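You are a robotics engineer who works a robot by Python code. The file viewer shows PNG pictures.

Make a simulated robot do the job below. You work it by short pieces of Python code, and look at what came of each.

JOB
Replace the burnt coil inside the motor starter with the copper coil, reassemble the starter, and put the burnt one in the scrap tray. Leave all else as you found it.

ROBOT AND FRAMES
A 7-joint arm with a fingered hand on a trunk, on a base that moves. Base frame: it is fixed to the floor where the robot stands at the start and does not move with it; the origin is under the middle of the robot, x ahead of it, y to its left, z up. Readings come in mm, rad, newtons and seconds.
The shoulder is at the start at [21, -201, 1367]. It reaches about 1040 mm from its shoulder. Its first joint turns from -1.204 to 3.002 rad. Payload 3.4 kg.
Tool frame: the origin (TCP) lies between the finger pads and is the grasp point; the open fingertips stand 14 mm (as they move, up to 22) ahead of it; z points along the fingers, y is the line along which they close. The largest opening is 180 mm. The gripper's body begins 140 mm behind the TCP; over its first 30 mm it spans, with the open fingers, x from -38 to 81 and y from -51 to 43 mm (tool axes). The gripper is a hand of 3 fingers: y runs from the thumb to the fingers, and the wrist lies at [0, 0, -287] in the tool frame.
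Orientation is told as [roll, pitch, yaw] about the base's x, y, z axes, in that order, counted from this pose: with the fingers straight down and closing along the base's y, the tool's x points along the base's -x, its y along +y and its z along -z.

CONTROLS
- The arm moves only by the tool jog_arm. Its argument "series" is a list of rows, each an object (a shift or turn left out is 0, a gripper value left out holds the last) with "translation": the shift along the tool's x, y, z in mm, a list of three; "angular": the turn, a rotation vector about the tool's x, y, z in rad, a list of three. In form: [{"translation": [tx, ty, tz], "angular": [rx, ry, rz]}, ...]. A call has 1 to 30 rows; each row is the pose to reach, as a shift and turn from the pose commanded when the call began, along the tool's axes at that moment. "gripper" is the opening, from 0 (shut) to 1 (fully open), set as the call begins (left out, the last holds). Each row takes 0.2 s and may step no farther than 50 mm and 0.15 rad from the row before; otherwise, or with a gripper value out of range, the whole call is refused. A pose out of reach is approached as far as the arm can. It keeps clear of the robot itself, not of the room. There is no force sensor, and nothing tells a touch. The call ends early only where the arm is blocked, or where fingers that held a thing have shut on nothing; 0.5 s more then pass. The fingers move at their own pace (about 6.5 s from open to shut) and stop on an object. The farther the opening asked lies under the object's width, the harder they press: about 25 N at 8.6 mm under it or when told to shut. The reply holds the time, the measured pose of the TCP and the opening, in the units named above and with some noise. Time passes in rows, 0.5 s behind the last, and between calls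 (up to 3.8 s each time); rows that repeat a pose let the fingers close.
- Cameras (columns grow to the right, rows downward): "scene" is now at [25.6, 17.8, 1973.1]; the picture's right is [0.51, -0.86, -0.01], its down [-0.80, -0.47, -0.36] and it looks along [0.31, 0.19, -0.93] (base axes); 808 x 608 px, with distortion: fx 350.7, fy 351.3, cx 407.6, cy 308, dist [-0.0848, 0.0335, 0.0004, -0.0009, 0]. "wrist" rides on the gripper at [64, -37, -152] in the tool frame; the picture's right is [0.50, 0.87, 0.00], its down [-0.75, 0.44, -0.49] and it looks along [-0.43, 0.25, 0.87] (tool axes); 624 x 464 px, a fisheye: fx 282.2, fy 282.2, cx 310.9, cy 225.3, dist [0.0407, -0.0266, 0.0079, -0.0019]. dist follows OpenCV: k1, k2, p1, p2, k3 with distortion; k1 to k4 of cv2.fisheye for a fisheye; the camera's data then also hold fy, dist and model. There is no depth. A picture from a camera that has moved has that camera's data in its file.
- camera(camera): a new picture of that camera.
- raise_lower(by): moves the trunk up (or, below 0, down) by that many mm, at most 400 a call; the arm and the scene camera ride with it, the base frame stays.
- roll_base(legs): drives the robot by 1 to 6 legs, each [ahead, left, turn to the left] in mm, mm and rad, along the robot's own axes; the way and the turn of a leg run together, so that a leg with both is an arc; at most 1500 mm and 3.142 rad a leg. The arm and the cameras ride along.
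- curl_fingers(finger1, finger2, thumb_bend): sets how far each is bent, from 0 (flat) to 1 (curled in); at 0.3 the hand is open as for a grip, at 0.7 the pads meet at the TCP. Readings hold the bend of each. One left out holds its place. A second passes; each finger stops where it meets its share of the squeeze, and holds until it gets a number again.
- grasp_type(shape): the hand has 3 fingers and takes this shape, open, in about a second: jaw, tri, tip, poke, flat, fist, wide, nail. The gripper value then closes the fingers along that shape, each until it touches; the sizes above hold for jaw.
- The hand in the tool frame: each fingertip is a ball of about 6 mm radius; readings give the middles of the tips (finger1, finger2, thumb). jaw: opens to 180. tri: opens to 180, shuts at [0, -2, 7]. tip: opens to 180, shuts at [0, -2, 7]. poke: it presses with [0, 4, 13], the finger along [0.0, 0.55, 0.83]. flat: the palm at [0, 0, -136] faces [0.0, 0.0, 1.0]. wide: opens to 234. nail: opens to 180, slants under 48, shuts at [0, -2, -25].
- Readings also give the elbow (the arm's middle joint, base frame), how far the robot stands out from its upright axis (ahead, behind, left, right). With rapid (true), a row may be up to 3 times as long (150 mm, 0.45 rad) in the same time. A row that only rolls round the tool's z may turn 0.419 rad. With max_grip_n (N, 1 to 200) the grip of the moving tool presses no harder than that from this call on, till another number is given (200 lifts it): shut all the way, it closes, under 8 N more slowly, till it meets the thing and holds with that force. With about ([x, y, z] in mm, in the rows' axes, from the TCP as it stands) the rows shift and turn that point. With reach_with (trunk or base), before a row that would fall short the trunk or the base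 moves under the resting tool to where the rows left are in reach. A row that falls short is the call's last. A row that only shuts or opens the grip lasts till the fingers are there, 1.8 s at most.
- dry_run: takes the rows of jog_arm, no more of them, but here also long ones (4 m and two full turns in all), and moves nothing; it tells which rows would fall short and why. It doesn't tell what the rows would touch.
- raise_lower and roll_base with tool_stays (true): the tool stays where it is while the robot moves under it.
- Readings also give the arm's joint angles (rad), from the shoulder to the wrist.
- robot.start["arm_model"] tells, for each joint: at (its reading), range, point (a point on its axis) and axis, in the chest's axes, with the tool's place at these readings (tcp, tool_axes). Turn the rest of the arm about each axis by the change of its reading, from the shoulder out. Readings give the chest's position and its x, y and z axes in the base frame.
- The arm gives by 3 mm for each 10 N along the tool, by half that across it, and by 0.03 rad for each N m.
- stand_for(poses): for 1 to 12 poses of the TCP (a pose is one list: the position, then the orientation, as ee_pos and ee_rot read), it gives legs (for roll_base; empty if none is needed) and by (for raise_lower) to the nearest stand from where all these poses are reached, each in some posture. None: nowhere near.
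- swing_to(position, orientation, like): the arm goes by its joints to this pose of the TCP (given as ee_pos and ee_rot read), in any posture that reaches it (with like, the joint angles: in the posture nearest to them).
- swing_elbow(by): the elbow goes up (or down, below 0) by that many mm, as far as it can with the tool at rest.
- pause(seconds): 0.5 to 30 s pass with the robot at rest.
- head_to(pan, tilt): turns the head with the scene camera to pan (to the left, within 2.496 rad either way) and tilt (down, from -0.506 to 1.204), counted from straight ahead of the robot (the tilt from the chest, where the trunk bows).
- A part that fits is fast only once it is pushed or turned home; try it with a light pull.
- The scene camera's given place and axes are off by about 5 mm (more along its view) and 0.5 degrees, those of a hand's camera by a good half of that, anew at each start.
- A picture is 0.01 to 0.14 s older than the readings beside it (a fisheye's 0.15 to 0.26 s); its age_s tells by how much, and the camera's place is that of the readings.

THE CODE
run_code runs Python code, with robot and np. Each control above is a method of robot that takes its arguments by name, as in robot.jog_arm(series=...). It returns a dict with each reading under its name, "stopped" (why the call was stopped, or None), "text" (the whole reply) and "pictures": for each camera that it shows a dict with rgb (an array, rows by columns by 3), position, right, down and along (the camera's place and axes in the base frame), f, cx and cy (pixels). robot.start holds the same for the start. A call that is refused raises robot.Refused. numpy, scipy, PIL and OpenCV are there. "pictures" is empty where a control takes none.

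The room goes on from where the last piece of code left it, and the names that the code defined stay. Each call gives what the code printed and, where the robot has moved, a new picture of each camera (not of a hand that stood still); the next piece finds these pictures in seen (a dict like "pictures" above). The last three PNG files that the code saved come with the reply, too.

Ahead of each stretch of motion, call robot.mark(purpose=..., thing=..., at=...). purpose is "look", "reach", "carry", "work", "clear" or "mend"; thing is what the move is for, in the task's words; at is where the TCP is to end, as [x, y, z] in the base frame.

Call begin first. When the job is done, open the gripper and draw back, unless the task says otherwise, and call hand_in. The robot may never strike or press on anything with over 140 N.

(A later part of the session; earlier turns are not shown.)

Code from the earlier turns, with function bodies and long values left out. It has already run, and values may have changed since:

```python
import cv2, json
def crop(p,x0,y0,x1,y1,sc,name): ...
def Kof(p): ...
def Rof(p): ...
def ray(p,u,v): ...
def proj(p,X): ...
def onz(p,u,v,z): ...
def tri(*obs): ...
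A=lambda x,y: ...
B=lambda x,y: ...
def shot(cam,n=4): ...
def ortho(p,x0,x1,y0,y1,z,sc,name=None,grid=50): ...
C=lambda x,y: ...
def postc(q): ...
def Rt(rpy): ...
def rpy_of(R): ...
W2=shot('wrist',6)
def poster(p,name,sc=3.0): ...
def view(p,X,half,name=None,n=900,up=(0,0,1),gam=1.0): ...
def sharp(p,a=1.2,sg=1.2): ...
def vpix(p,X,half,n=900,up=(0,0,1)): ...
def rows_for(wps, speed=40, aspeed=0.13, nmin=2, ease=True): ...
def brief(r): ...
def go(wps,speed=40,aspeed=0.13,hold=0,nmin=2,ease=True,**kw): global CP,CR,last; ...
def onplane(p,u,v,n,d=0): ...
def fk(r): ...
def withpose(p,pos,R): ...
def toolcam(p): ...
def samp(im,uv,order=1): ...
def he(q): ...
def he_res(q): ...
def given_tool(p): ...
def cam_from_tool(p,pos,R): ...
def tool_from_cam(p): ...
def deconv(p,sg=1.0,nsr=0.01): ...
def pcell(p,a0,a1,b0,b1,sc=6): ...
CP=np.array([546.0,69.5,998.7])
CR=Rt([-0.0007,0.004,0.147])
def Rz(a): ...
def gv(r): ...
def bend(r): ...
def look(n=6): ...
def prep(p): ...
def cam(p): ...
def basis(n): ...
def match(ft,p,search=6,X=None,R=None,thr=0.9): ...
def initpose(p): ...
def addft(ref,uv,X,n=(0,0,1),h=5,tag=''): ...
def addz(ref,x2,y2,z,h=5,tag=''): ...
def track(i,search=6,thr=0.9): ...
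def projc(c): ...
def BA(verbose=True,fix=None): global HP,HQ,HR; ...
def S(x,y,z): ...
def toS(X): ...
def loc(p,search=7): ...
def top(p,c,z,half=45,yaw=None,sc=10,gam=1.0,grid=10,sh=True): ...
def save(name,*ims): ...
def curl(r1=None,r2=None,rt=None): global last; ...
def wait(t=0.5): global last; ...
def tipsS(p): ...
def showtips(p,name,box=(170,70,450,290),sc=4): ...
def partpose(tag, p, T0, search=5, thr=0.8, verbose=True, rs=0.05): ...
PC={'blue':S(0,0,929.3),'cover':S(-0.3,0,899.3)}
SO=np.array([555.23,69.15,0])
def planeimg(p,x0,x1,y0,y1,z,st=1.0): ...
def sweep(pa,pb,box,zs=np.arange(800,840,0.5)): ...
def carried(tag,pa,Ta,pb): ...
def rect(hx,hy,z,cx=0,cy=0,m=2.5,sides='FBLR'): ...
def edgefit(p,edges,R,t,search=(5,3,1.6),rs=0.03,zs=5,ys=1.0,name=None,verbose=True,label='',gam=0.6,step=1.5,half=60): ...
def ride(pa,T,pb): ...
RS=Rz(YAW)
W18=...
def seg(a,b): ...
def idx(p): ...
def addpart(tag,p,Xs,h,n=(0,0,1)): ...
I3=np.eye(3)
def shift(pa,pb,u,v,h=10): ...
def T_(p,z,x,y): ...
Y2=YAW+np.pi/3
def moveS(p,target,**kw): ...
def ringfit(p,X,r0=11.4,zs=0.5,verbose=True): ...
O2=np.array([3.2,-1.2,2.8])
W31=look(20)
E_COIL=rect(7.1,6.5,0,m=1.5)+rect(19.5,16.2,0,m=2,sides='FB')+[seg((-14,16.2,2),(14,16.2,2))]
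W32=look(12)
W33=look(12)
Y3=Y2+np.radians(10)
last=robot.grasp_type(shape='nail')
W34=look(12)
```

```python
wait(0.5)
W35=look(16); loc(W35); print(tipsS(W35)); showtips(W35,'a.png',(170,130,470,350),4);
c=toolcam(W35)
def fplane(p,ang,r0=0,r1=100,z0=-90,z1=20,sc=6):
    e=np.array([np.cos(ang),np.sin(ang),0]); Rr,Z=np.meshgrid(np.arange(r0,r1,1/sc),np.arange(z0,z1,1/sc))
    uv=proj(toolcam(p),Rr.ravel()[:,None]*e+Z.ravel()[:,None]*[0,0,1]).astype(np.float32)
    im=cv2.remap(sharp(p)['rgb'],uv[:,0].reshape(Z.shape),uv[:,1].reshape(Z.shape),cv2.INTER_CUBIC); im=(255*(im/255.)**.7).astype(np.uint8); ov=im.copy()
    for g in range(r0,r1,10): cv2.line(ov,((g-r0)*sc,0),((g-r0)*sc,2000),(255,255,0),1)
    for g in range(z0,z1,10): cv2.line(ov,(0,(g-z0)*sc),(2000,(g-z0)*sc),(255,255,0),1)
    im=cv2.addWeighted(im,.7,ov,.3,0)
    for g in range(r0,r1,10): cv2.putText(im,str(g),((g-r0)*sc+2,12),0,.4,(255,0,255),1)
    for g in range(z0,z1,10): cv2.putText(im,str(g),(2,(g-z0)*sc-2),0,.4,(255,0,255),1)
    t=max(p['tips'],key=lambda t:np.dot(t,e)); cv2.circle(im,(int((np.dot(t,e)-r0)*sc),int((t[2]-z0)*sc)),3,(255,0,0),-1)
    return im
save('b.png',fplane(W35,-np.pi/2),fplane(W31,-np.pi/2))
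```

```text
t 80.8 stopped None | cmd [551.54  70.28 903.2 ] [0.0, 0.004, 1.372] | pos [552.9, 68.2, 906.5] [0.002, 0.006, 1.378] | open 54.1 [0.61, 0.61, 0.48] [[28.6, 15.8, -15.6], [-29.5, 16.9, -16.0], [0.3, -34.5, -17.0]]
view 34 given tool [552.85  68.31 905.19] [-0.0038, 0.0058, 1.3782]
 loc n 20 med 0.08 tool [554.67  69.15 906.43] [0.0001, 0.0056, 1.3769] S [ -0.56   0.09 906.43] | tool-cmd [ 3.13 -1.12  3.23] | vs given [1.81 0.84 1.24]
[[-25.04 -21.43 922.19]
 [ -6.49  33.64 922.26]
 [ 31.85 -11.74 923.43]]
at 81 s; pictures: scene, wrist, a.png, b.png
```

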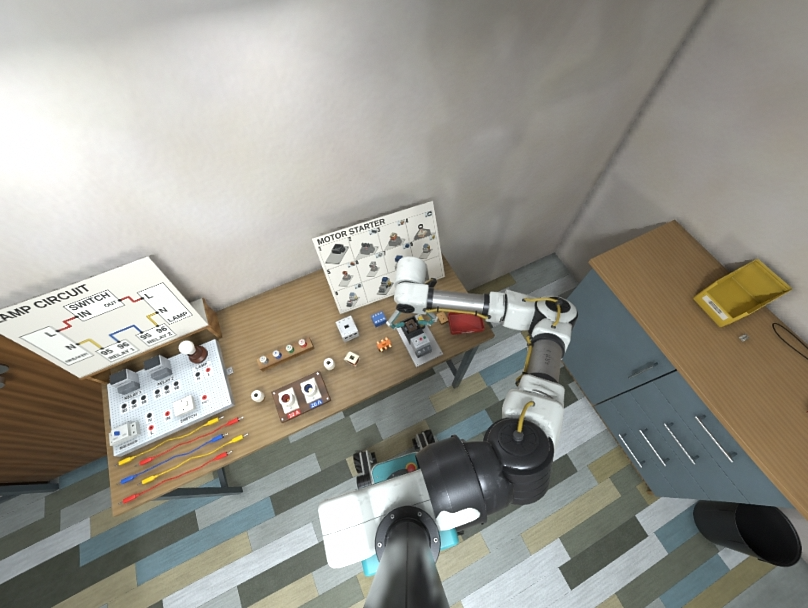

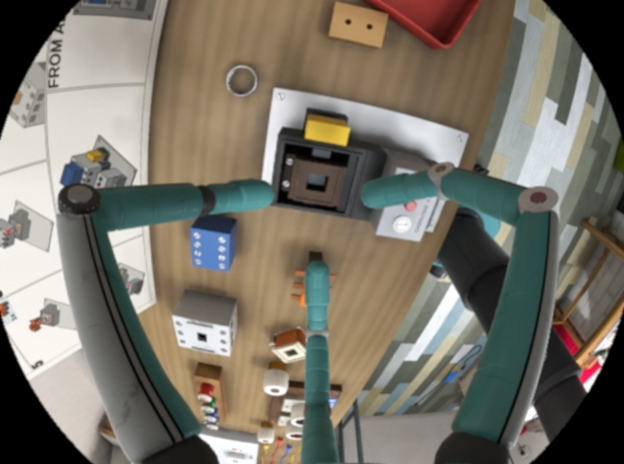

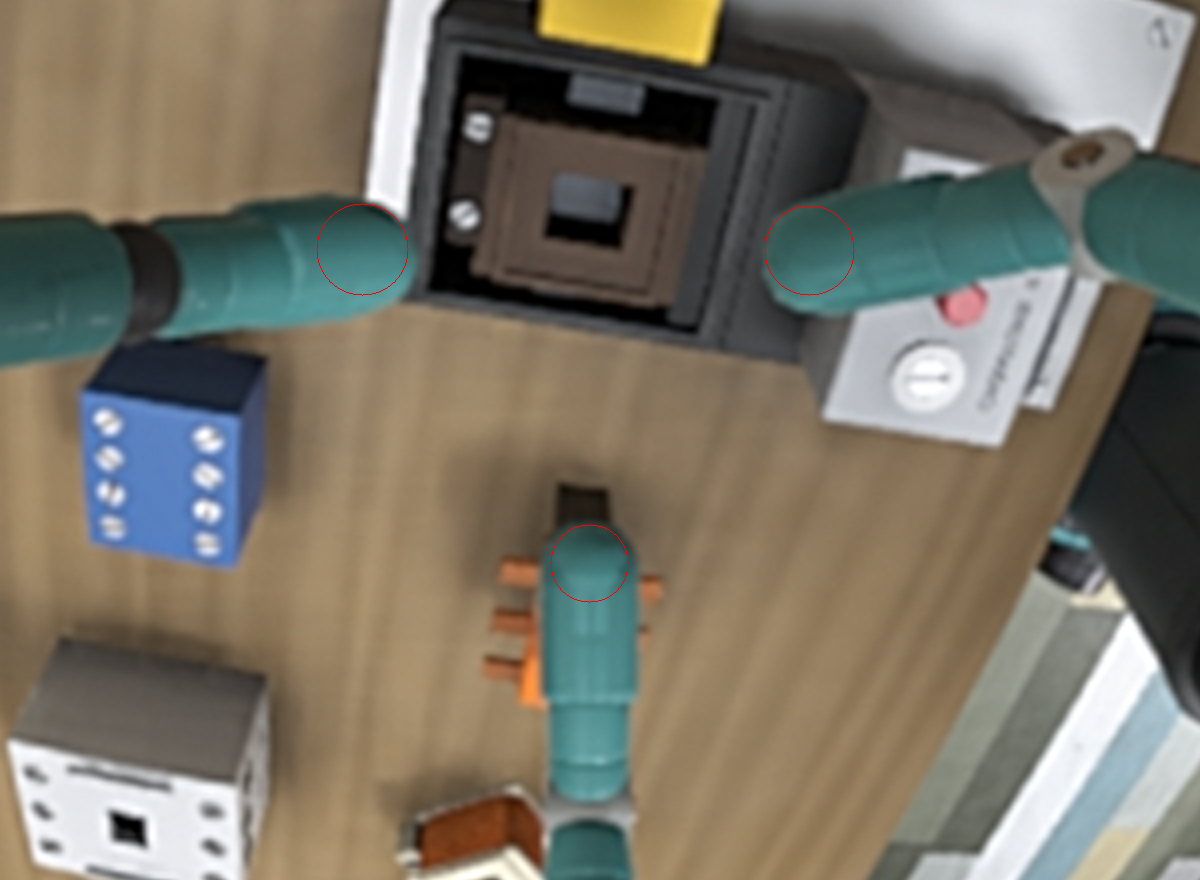

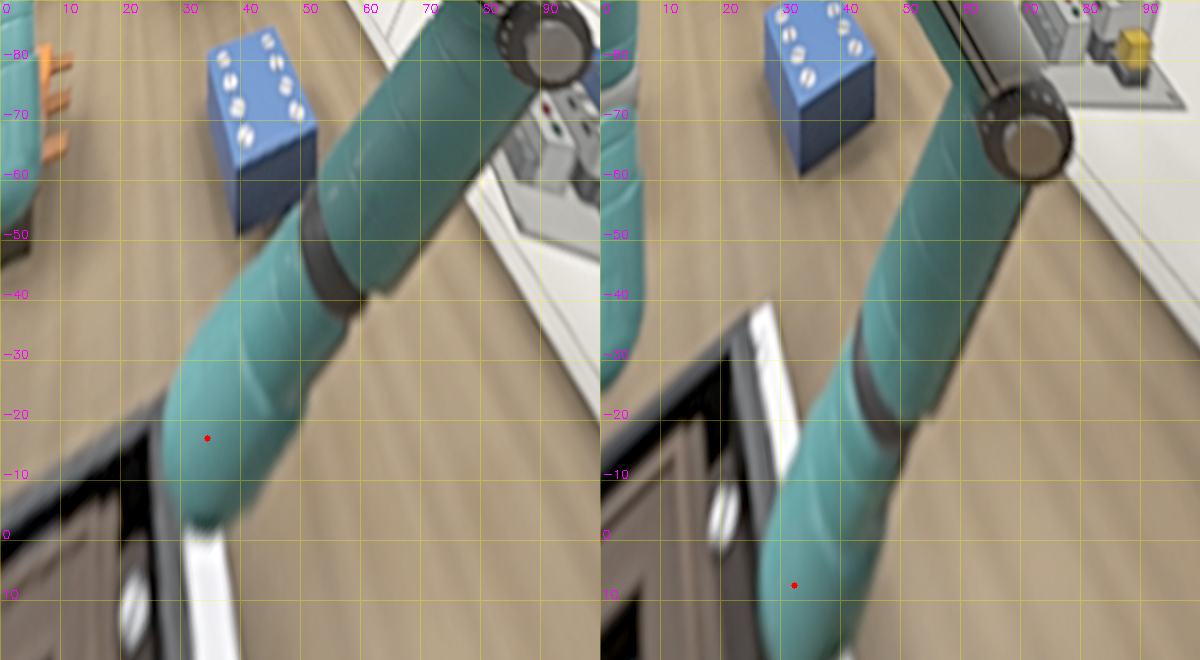

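```python
robot.mark(purpose="reach",thing="burnt coil",at=S(-1.5,-3,842).tolist())
d=S(-1.7,-4.0,860)-W35['tool'][0]
go([(CP+[d[0],d[1],-10],[0,0.001,Y3]),(CP+d,[0,0.001,Y3])],speed=8,hold=4,gripper=47/180,max_grip_n=6)
W36=look(16); loc(W36); print(tipsS(W36)); showtips(W36,'a.png',(190,130,450,330),5);
```

```text
t 83.1 stopped None | cmd [551.02  66.06 856.77] [0.0, 0.001, 1.372] | pos [552.2, 63.5, 860.8] [0.002, -0.005, 1.377] | open 46.7 [0.64, 0.64, 0.48] [[25.1, 14.9, -24.4], [-26.3, 15.4, -25.1], [0.2, -30.4, -24.8]]
   ! joints allow a turn about the tool's z of: [5.411, -1.222]
view 35 given tool [550.96  65.24 859.94] [-0.0006, -0.0056, 1.3774]
 loc n 15 med 0.11 tool [553.95  64.75 860.08] [0.0025, -0.0041, 1.3776] S [ -1.93  -4.16 860.08] | tool-cmd [ 2.93 -1.32  3.31] | vs given [ 2.99 -0.49  0.14]
[[-24.38 -22.9  884.41]
 [ -7.56  25.67 885.33]
 [ 26.66 -14.69 884.8 ]]
at 83 s; pictures: scene, wrist, a.png
```

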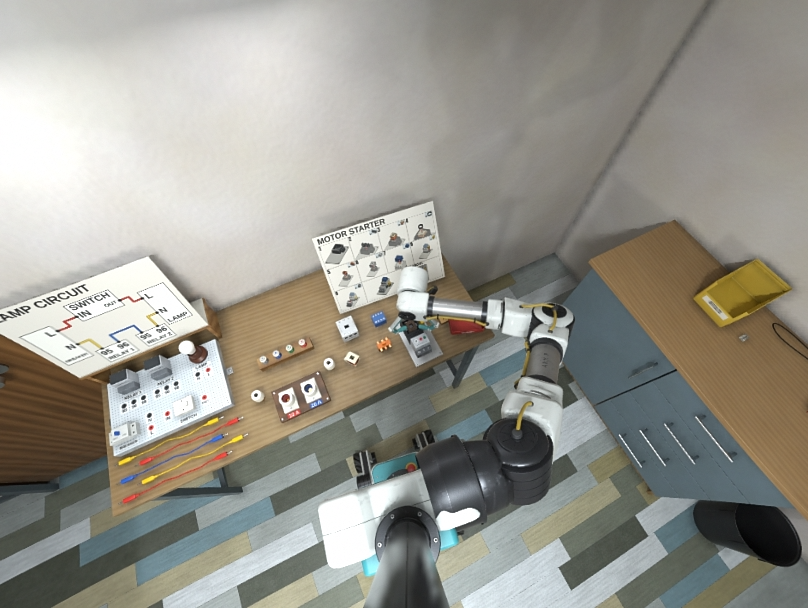

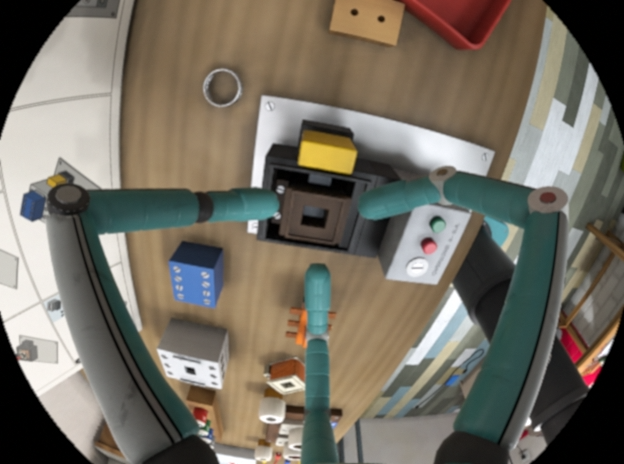

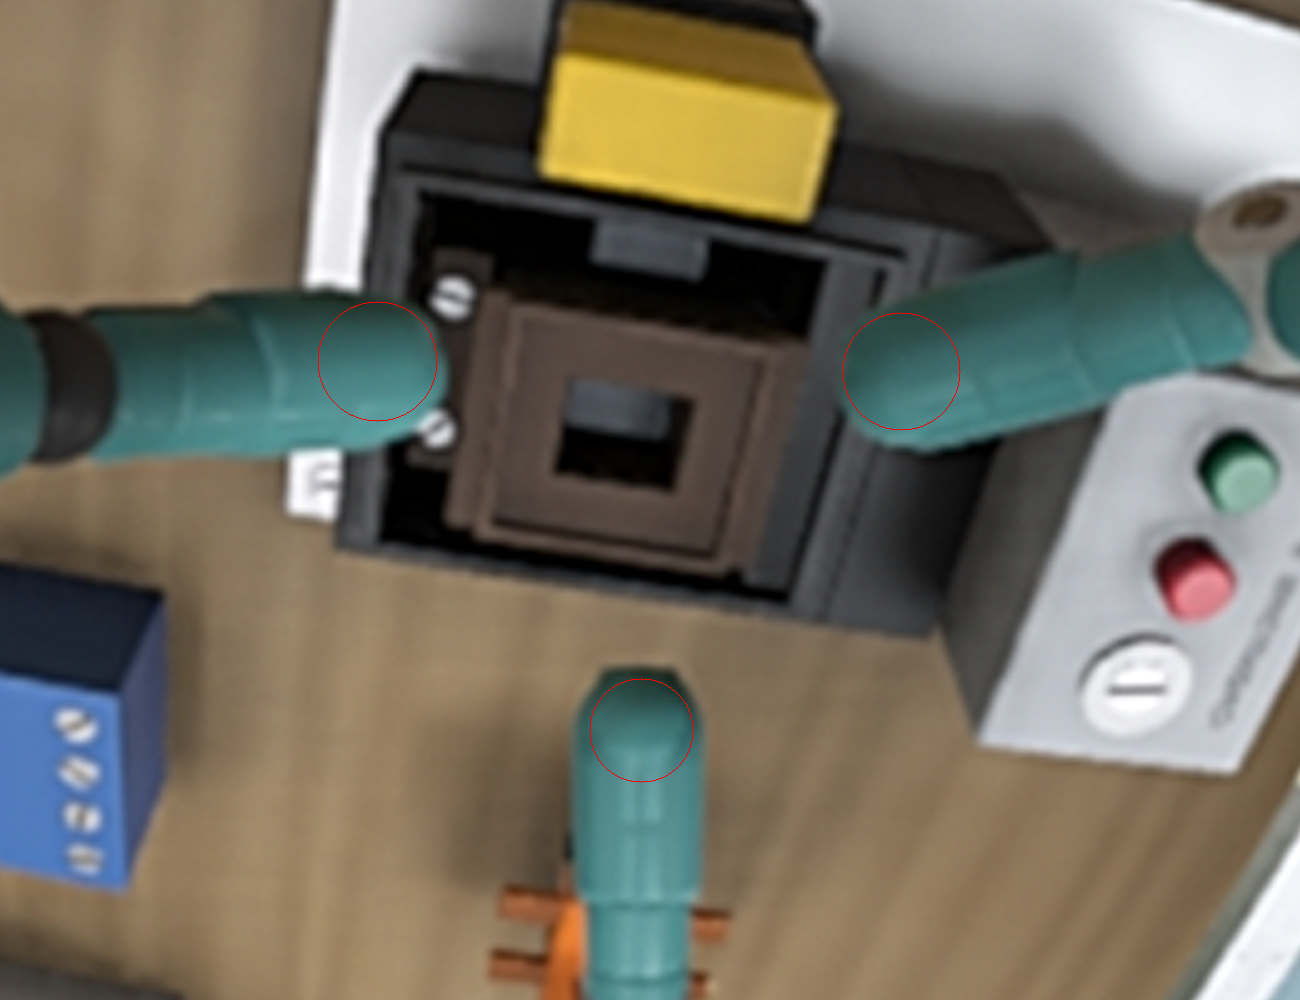

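```python
go([(CP+S(-1.8,-3.8,840.3)-W36['tool'][0],CR)],speed=4,hold=3)
W37=look(16); loc(W37); print(tipsS(W37)); showtips(W37,'a.png',(190,130,450,330),5); Tb=partpose('burnt',W37,(I3,np.zeros(3)),thr=.7,rs=.01)
```

```text
t 85.3 stopped None | cmd [551.09  66.44 836.99] [0.0, 0.001, 1.372] | pos [552.1, 65.1, 841.0] [0.0, -0.005, 1.377] | open 46.5 [0.64, 0.64, 0.48] [[25.1, 14.9, -24.4], [-26.3, 15.4, -25.1], [0.0, -28.5, -25.1]]
   ! joints allow a turn about the tool's z of: [6.109, -1.222]
view 36 given tool [551.63  64.77 839.88] [-0.0054, -0.0058, 1.3797]
 loc n 12 med 0.15 tool [554.55  65.01 840.94] [0.0011, -0.0032, 1.3783] S [ -1.29  -3.99 840.94] | tool-cmd [ 3.46 -1.43  3.95] | vs given [2.92 0.24 1.06]
[[-23.75 -22.71 865.27]
 [ -6.96  25.87 866.14]
 [ 25.55 -13.65 866.01]]
  burnt n 4 rms 0.55 S [ -0.17  -0.05 863.9 ] rot(S) [0.003, 0.021, 0.017] | in tool [ -4.16   0.29 -22.95]
at 85 s; pictures: scene, wrist, a.png
```

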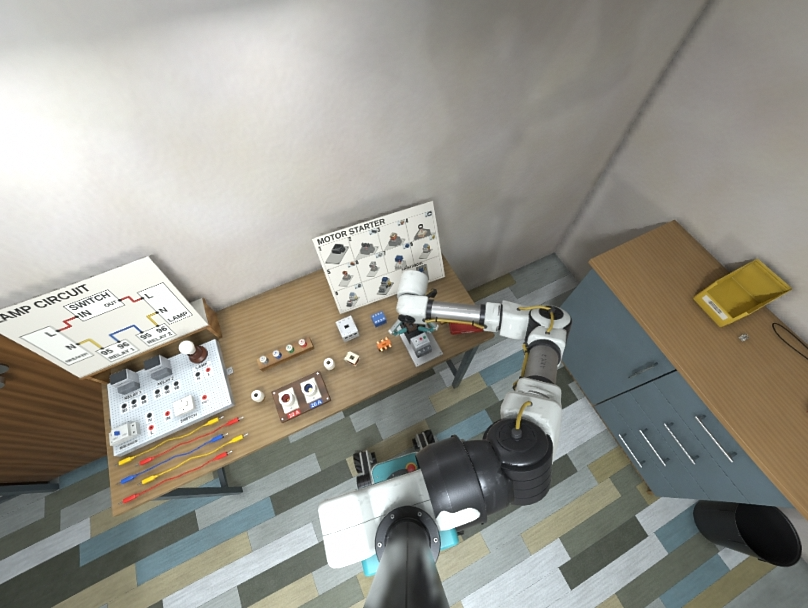

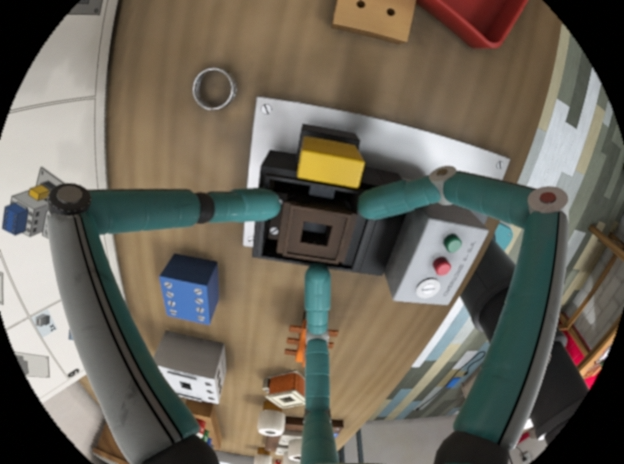

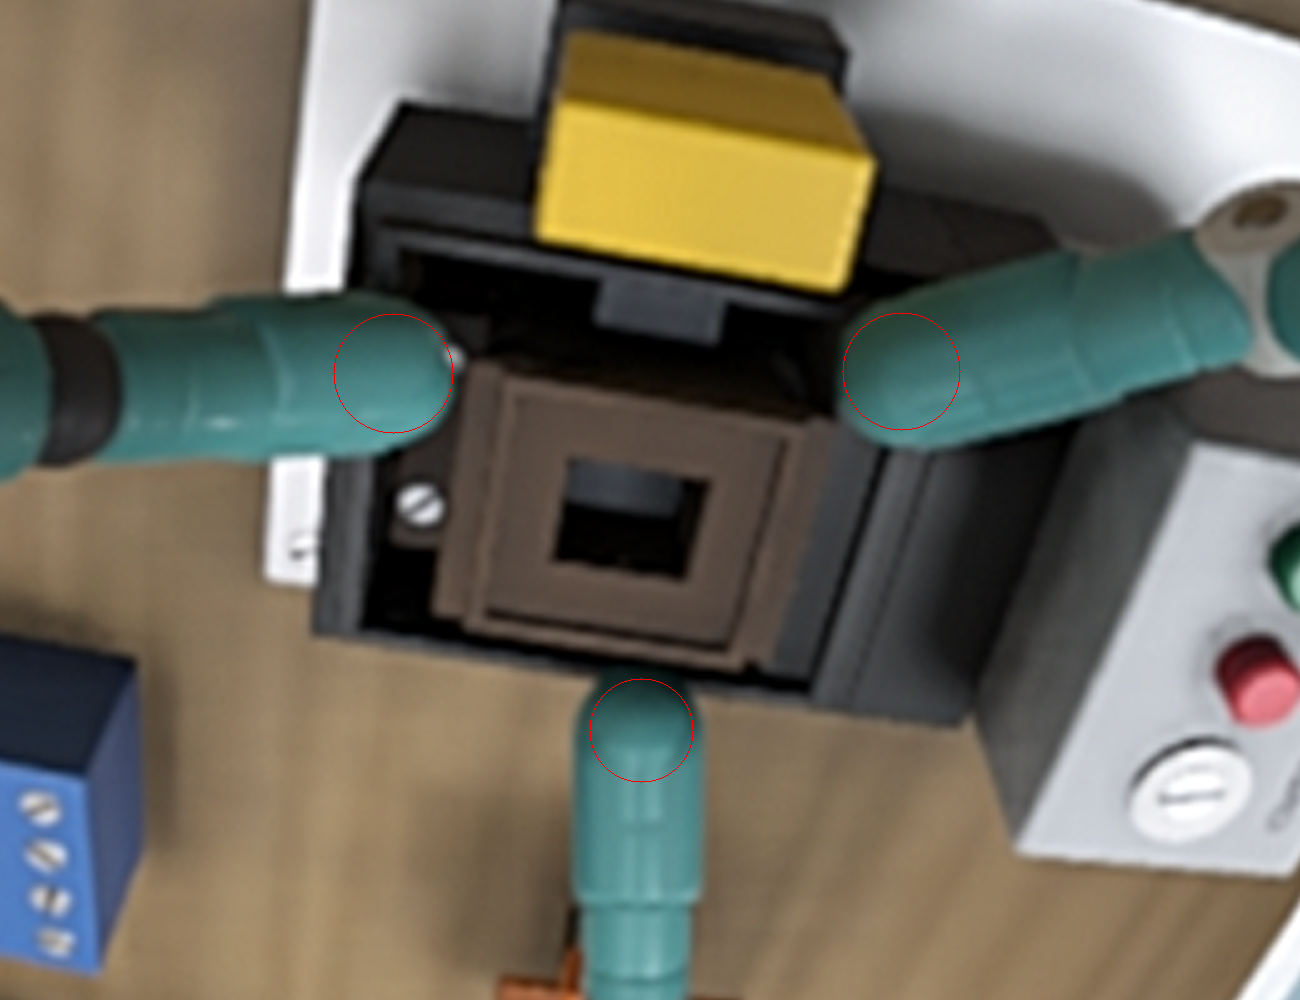

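```python
go([(CP+[0,0,-2.6],CR)],nmin=2,hold=6,gripper=0.0,max_grip_n=5)
W38=look(16); loc(W38); print(tipsS(W38)); showtips(W38,'a.png',(190,130,450,330),5); Tb=partpose('burnt',W38,(I3,np.zeros(3)),thr=.7,rs=.01)
```

```text
t 87.2 stopped None | cmd [551.09  66.44 834.39] [0.0, 0.001, 1.372] | pos [552.9, 64.4, 839.6] [0.002, -0.005, 1.379] | open 37.0 [0.68, 0.68, 0.48] [[20.8, 11.5, -26.2], [-20.6, 12.1, -25.9], [0.2, -22.7, -26.0]]
   ! joints allow a turn about the tool's z of: [6.109, -1.222]
view 37 given tool [552.99  65.06 837.49] [-0.0028, -0.0046, 1.3798]
 loc n 13 med 0.14 tool [555.34  64.79 838.76] [0.0023, -0.0039, 1.3795] S [ -0.54  -4.33 838.76] | tool-cmd [ 4.25 -1.66  4.36] | vs given [ 2.35 -0.27  1.27]
[[-18.32 -20.2  864.9 ]
 [ -5.03  19.01 864.77]
 [ 20.81 -12.23 864.7 ]]
  burnt n 4 rms 1.63 S [ -1.15  -1.26 866.12] rot(S) [-0.017, 0.002, -0.011] | in tool [ -2.8    1.66 -27.35]
at 87 s; pictures: scene, wrist, a.png
```

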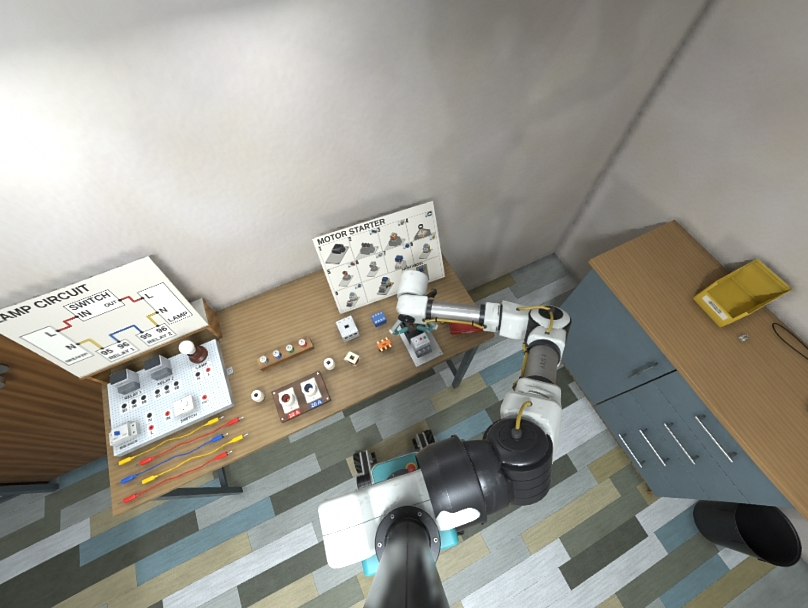

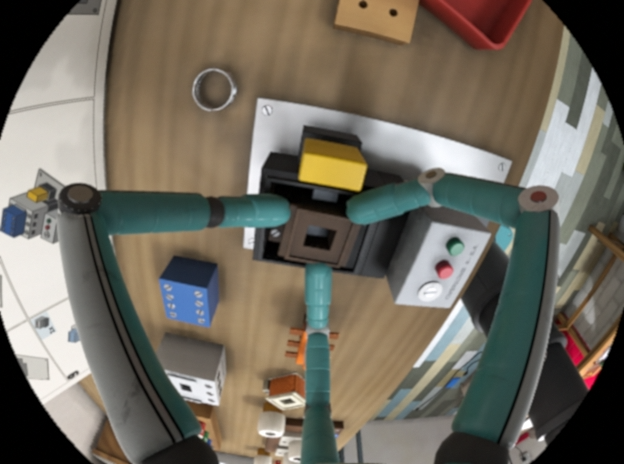

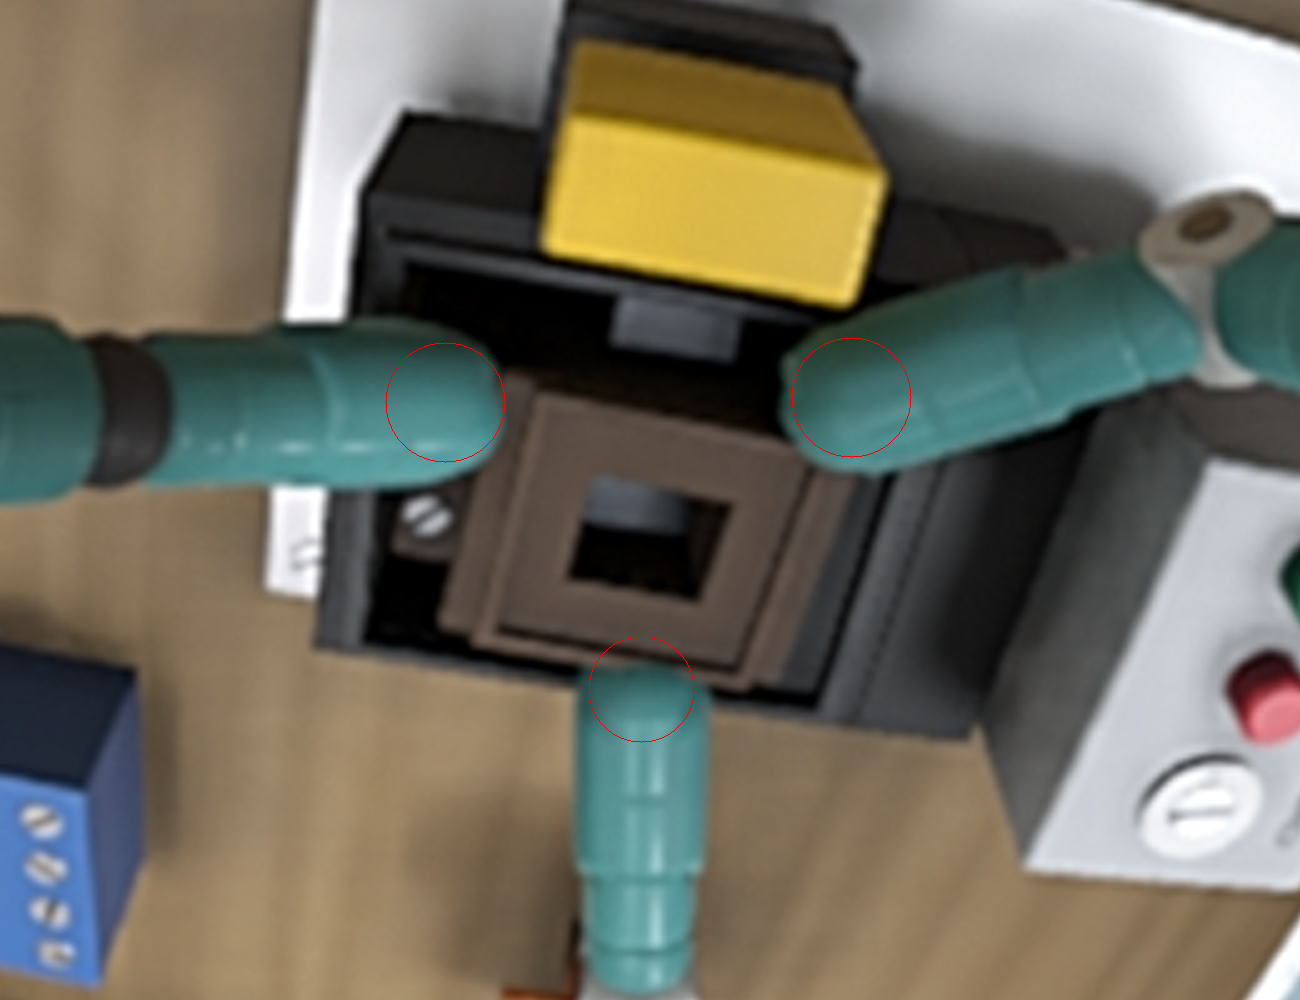

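```python
robot.mark(purpose="carry",thing="burnt coil",at=[520,-130,850])
go([(CP+[0,0,14],CR)],speed=4,hold=1)
W39=look(12); loc(W39); print(tipsS(W39)); showtips(W39,'a.png',(190,130,450,330),5);
```

```text
t 88.6 stopped None | cmd [551.09  66.44 848.39] [0.0, 0.001, 1.372] | pos [552.4, 64.1, 851.0] [0.0, -0.004, 1.377] | open 36.1 [0.67, 0.68, 0.48] [[19.9, 11.8, -25.1], [-20.7, 11.0, -26.1], [0.2, -22.7, -26.0]]
   ! joints allow a turn about the tool's z of: [5.411, -1.222]
view 38 given tool [552.53  64.33 850.7 ] [-0.0022, -0.0058, 1.377]
 loc n 13 med 0.1 tool [555.08  64.87 850.  ] [-0.0004, -0.0041, 1.3773] S [ -0.79  -4.21 850.  ] | tool-cmd [ 3.99 -1.57  1.6 ] | vs given [ 2.55  0.53 -0.7 ]
[[-18.64 -19.07 875.01]
 [ -4.22  18.89 876.18]
 [ 20.47 -12.14 876.01]]
at 89 s; pictures: scene, wrist, a.png
```

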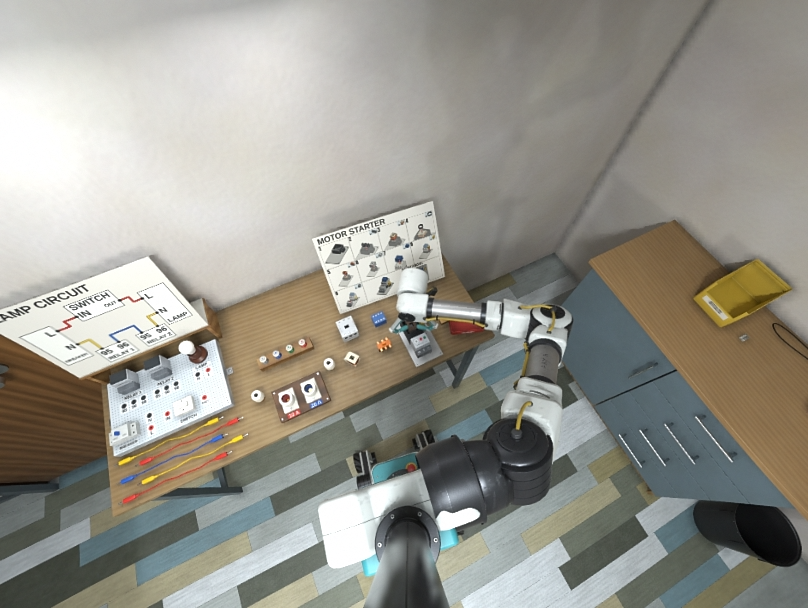

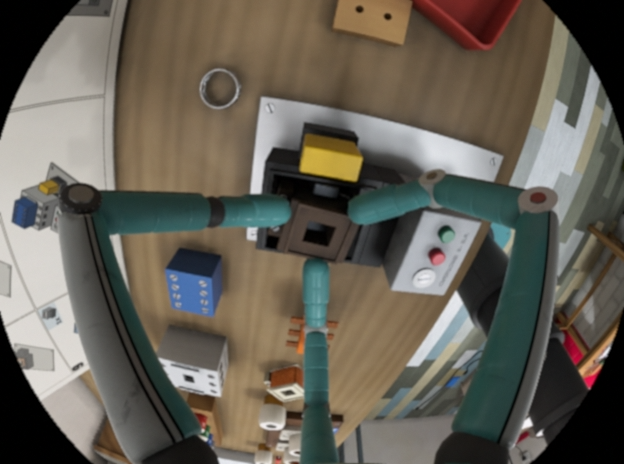

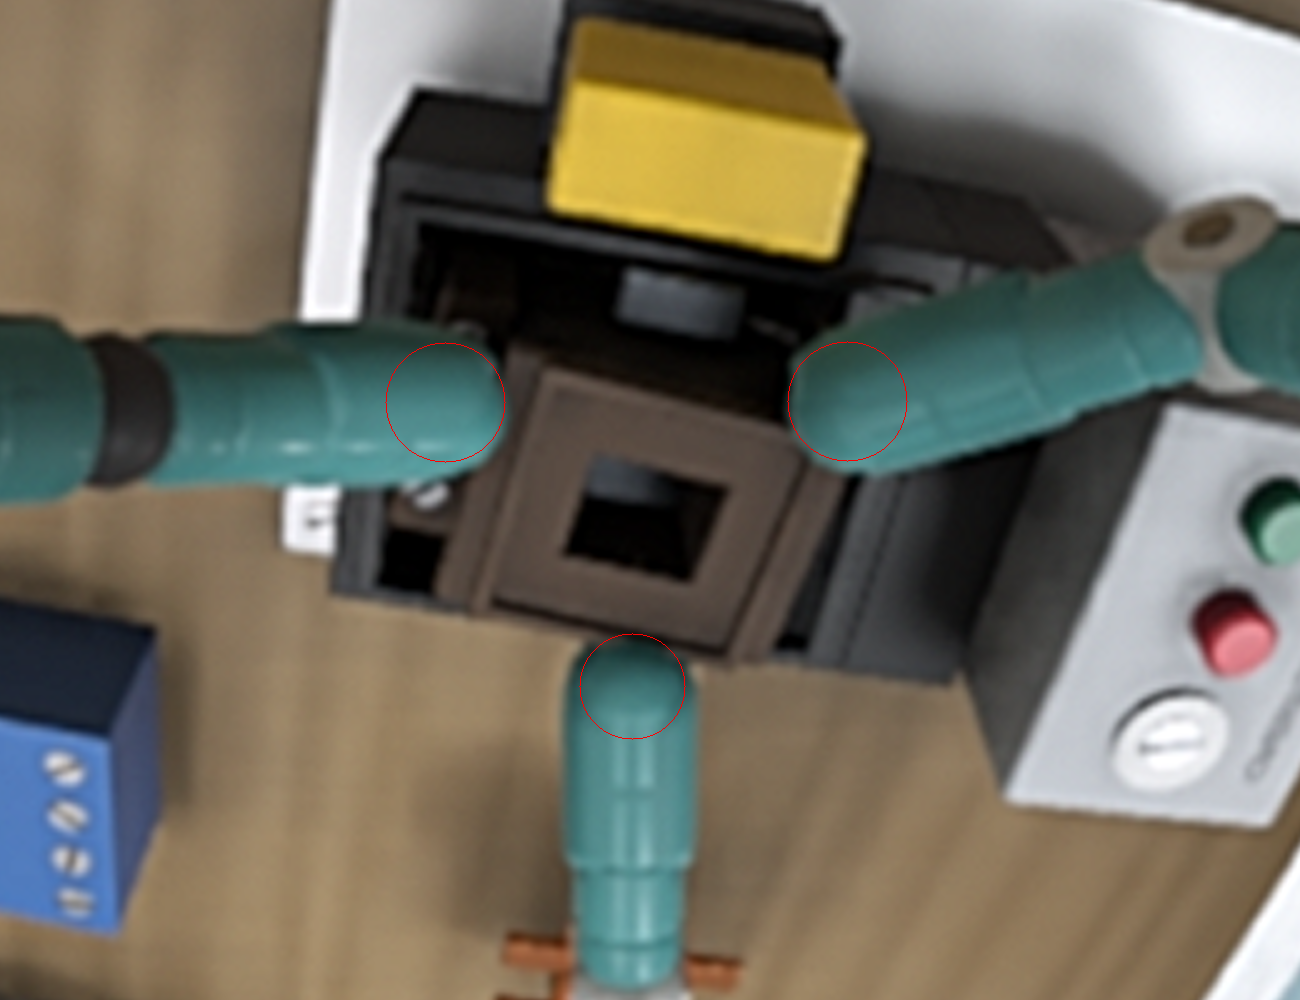

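```python
save('a.png',*[top(p,SO,852,32,sc=7.5,gam=.45) for p in (W37,W38,W39)])
save('b.png',*[top(p,SO,z,32,sc=7.5,gam=.45) for p,z in ((W37,863.3),(W38,863.3),(W39,873))])
```

```text
at 89 s; pictures: a.png, b.png
```

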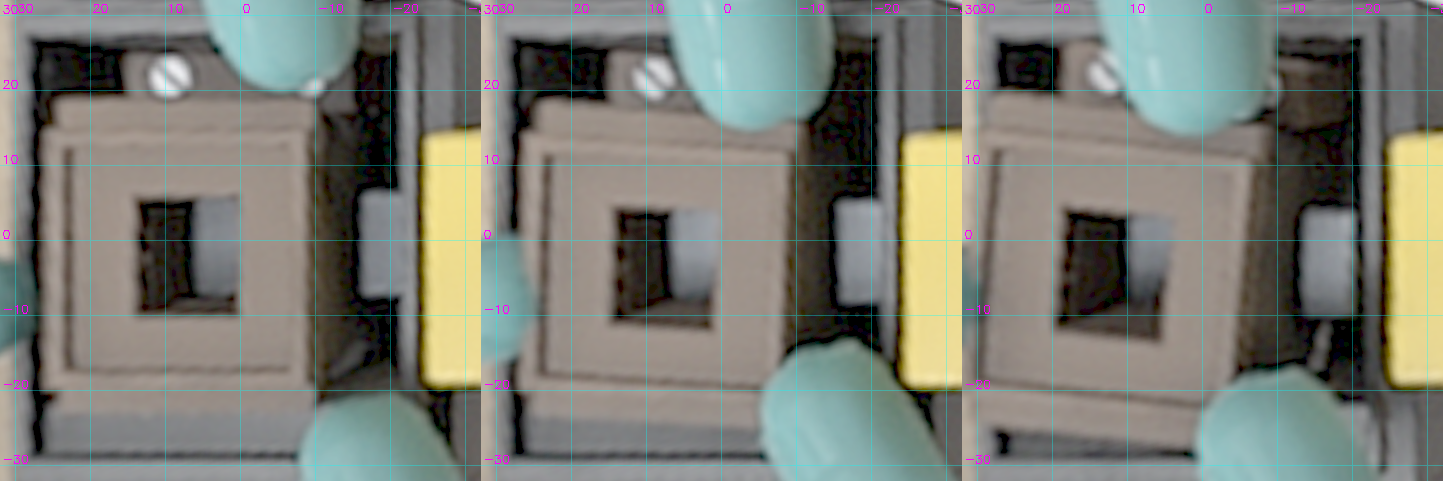

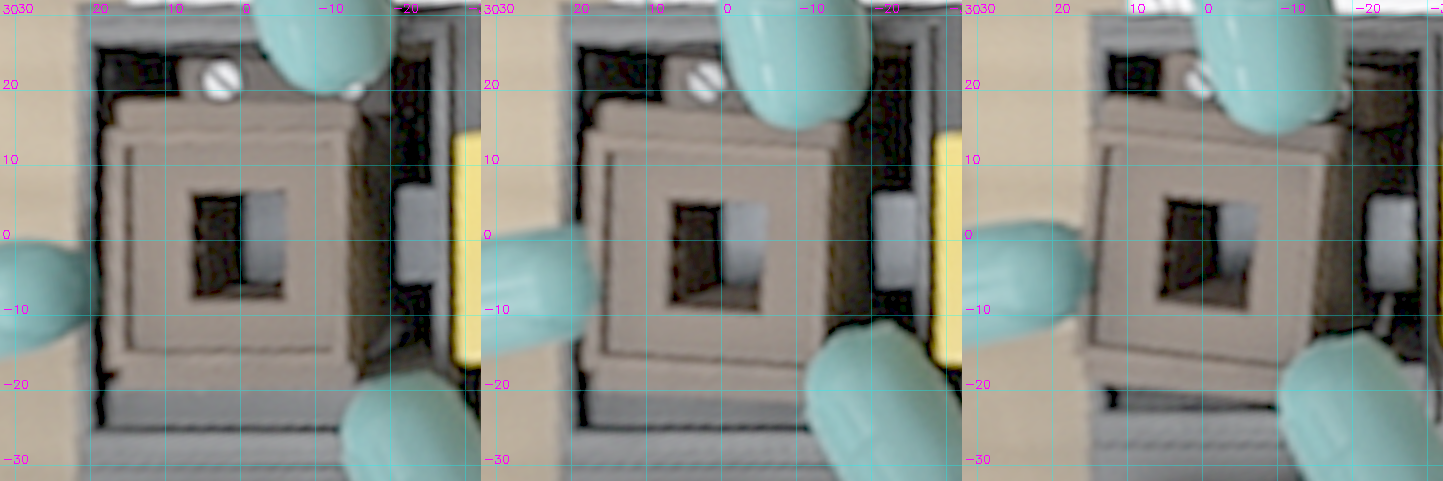

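```python
def turn_about(p,c,dyaw,dS=(0,0,0),**kw):
    tp=p['tool'][0]; d=Rz(dyaw)@(tp-c)+c-tp+RS@np.array(dS,float)
    return go([(CP+d,Rz(dyaw)@CR)],**kw)
robot.mark(purpose="work",thing="burnt coil",at=W39['tool'][0].tolist())
turn_about(W39,S(-2,-0.5,873),0.125,(1.3,0.4,0),aspeed=0.045,hold=3)
W40=look(12); loc(W40); print(tipsS(W40))
save('a.png',top(W40,SO,852,32,sc=11,gam=.45),top(W40,SO,874,32,sc=11,gam=.45))
```

```text
t 90.2 stopped None | cmd [552.74  67.28 848.39] [0.0, 0.001, 1.497] | pos [553.2, 65.5, 851.5] [-0.006, -0.004, 1.496] | open 35.6 [0.67, 0.68, 0.48] [[21.9, 11.6, -26.5], [-20.2, 11.4, -26.6], [-0.1, -21.6, -25.5]]
   ! joints allow a turn about the tool's z of: [5.585, -1.047]
view 39 given tool [553.34  66.53 851.32] [-0.0076, -0.0047, 1.4985]
 loc n 15 med 0.09 tool [556.02  66.44 851.39] [-0.0024, -0.0041, 1.4975] S [  0.38  -2.8  851.39] | tool-cmd [ 3.28 -0.84  2.99] | vs given [ 2.68 -0.09  0.06]
[[-15.87 -21.68 877.77]
 [ -6.36  19.33 878.04]
 [ 21.38  -7.57 876.94]]
at 90 s; pictures: scene, wrist, a.png
```

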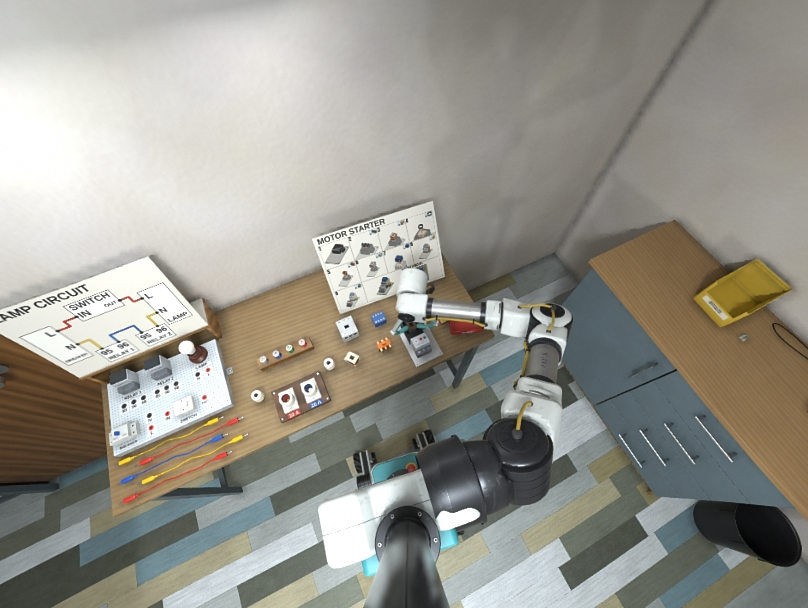

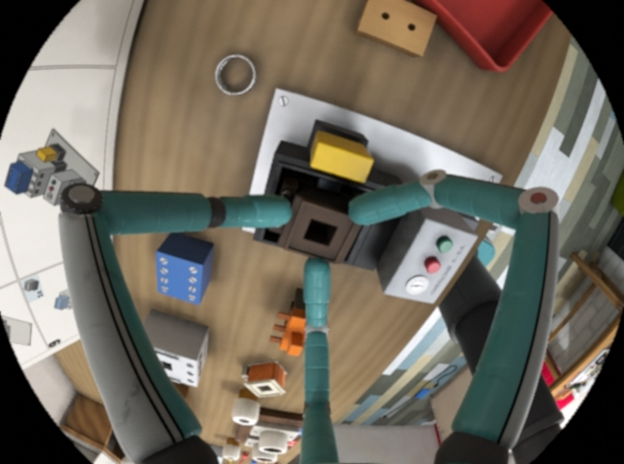

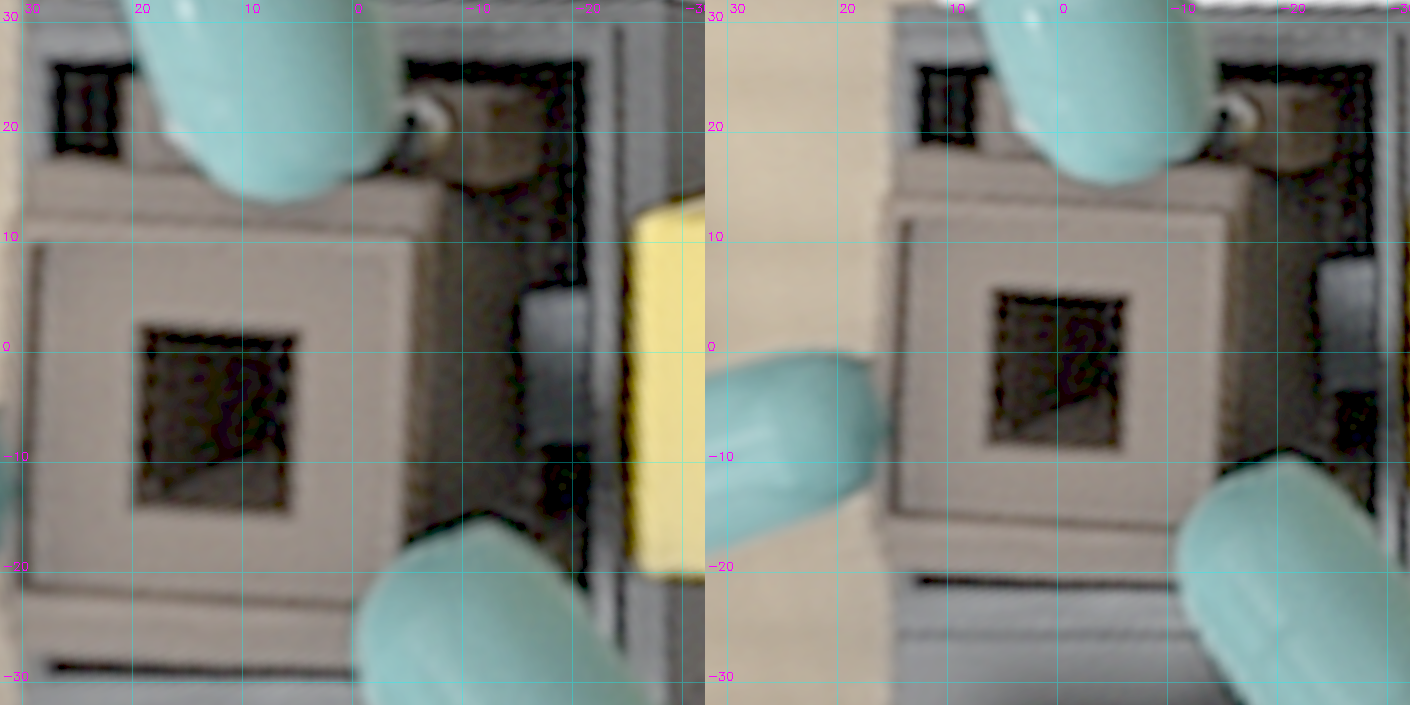

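```python
tp=W40['tool'][0]; c=S(-1.6,-0.2,874); d=Rz(0.06)@(tp-c)+c-tp+RS@[0.9,0.2,0]; R1=Rz(0.06)@CR
go([(CP+d,R1),(CP+d+[0,0,20],R1)],speed=4,aspeed=0.04,hold=1)
W41=look(12); loc(W41); print(tipsS(W41))
save('a.png',top(W41,SO,852,32,sc=11,gam=.45),top(W41,SO,893,32,sc=11,gam=.45))
for z in (845,):
    save('b.png',top(W2,[525,-130],z,80,yaw=0,sc=4.5,grid=20),top(W18,[525,-130],z,80,yaw=0,sc=4.5,grid=20))
```

```text
t 92.2 stopped None | cmd [553.73  67.75 868.39] [0.0, 0.001, 1.557] | pos [555.3, 65.7, 870.1] [-0.002, -0.004, 1.558] | open 34.6 [0.68, 0.68, 0.48] [[21.0, 11.0, -25.0], [-20.2, 11.4, -26.6], [0.7, -20.8, -26.7]]
   ! joints allow a turn about the tool's z of: [5.411, -1.047]
view 40 given tool [554.59  67.35 871.91] [-0.0034, -0.0042, 1.5605]
 loc n 17 med 0.11 tool [557.84  66.98 871.01] [0.0004, -0.0016, 1.5595] S [  2.26  -2.53 871.01] | tool-cmd [ 4.11 -0.77  2.62] | vs given [ 3.25 -0.37 -0.9 ]
[[-11.97 -21.54 895.98]
 [ -5.75  19.19 897.65]
 [ 22.68  -6.61 897.7 ]]
at 94 s; pictures: scene, wrist, a.png, b.png
```

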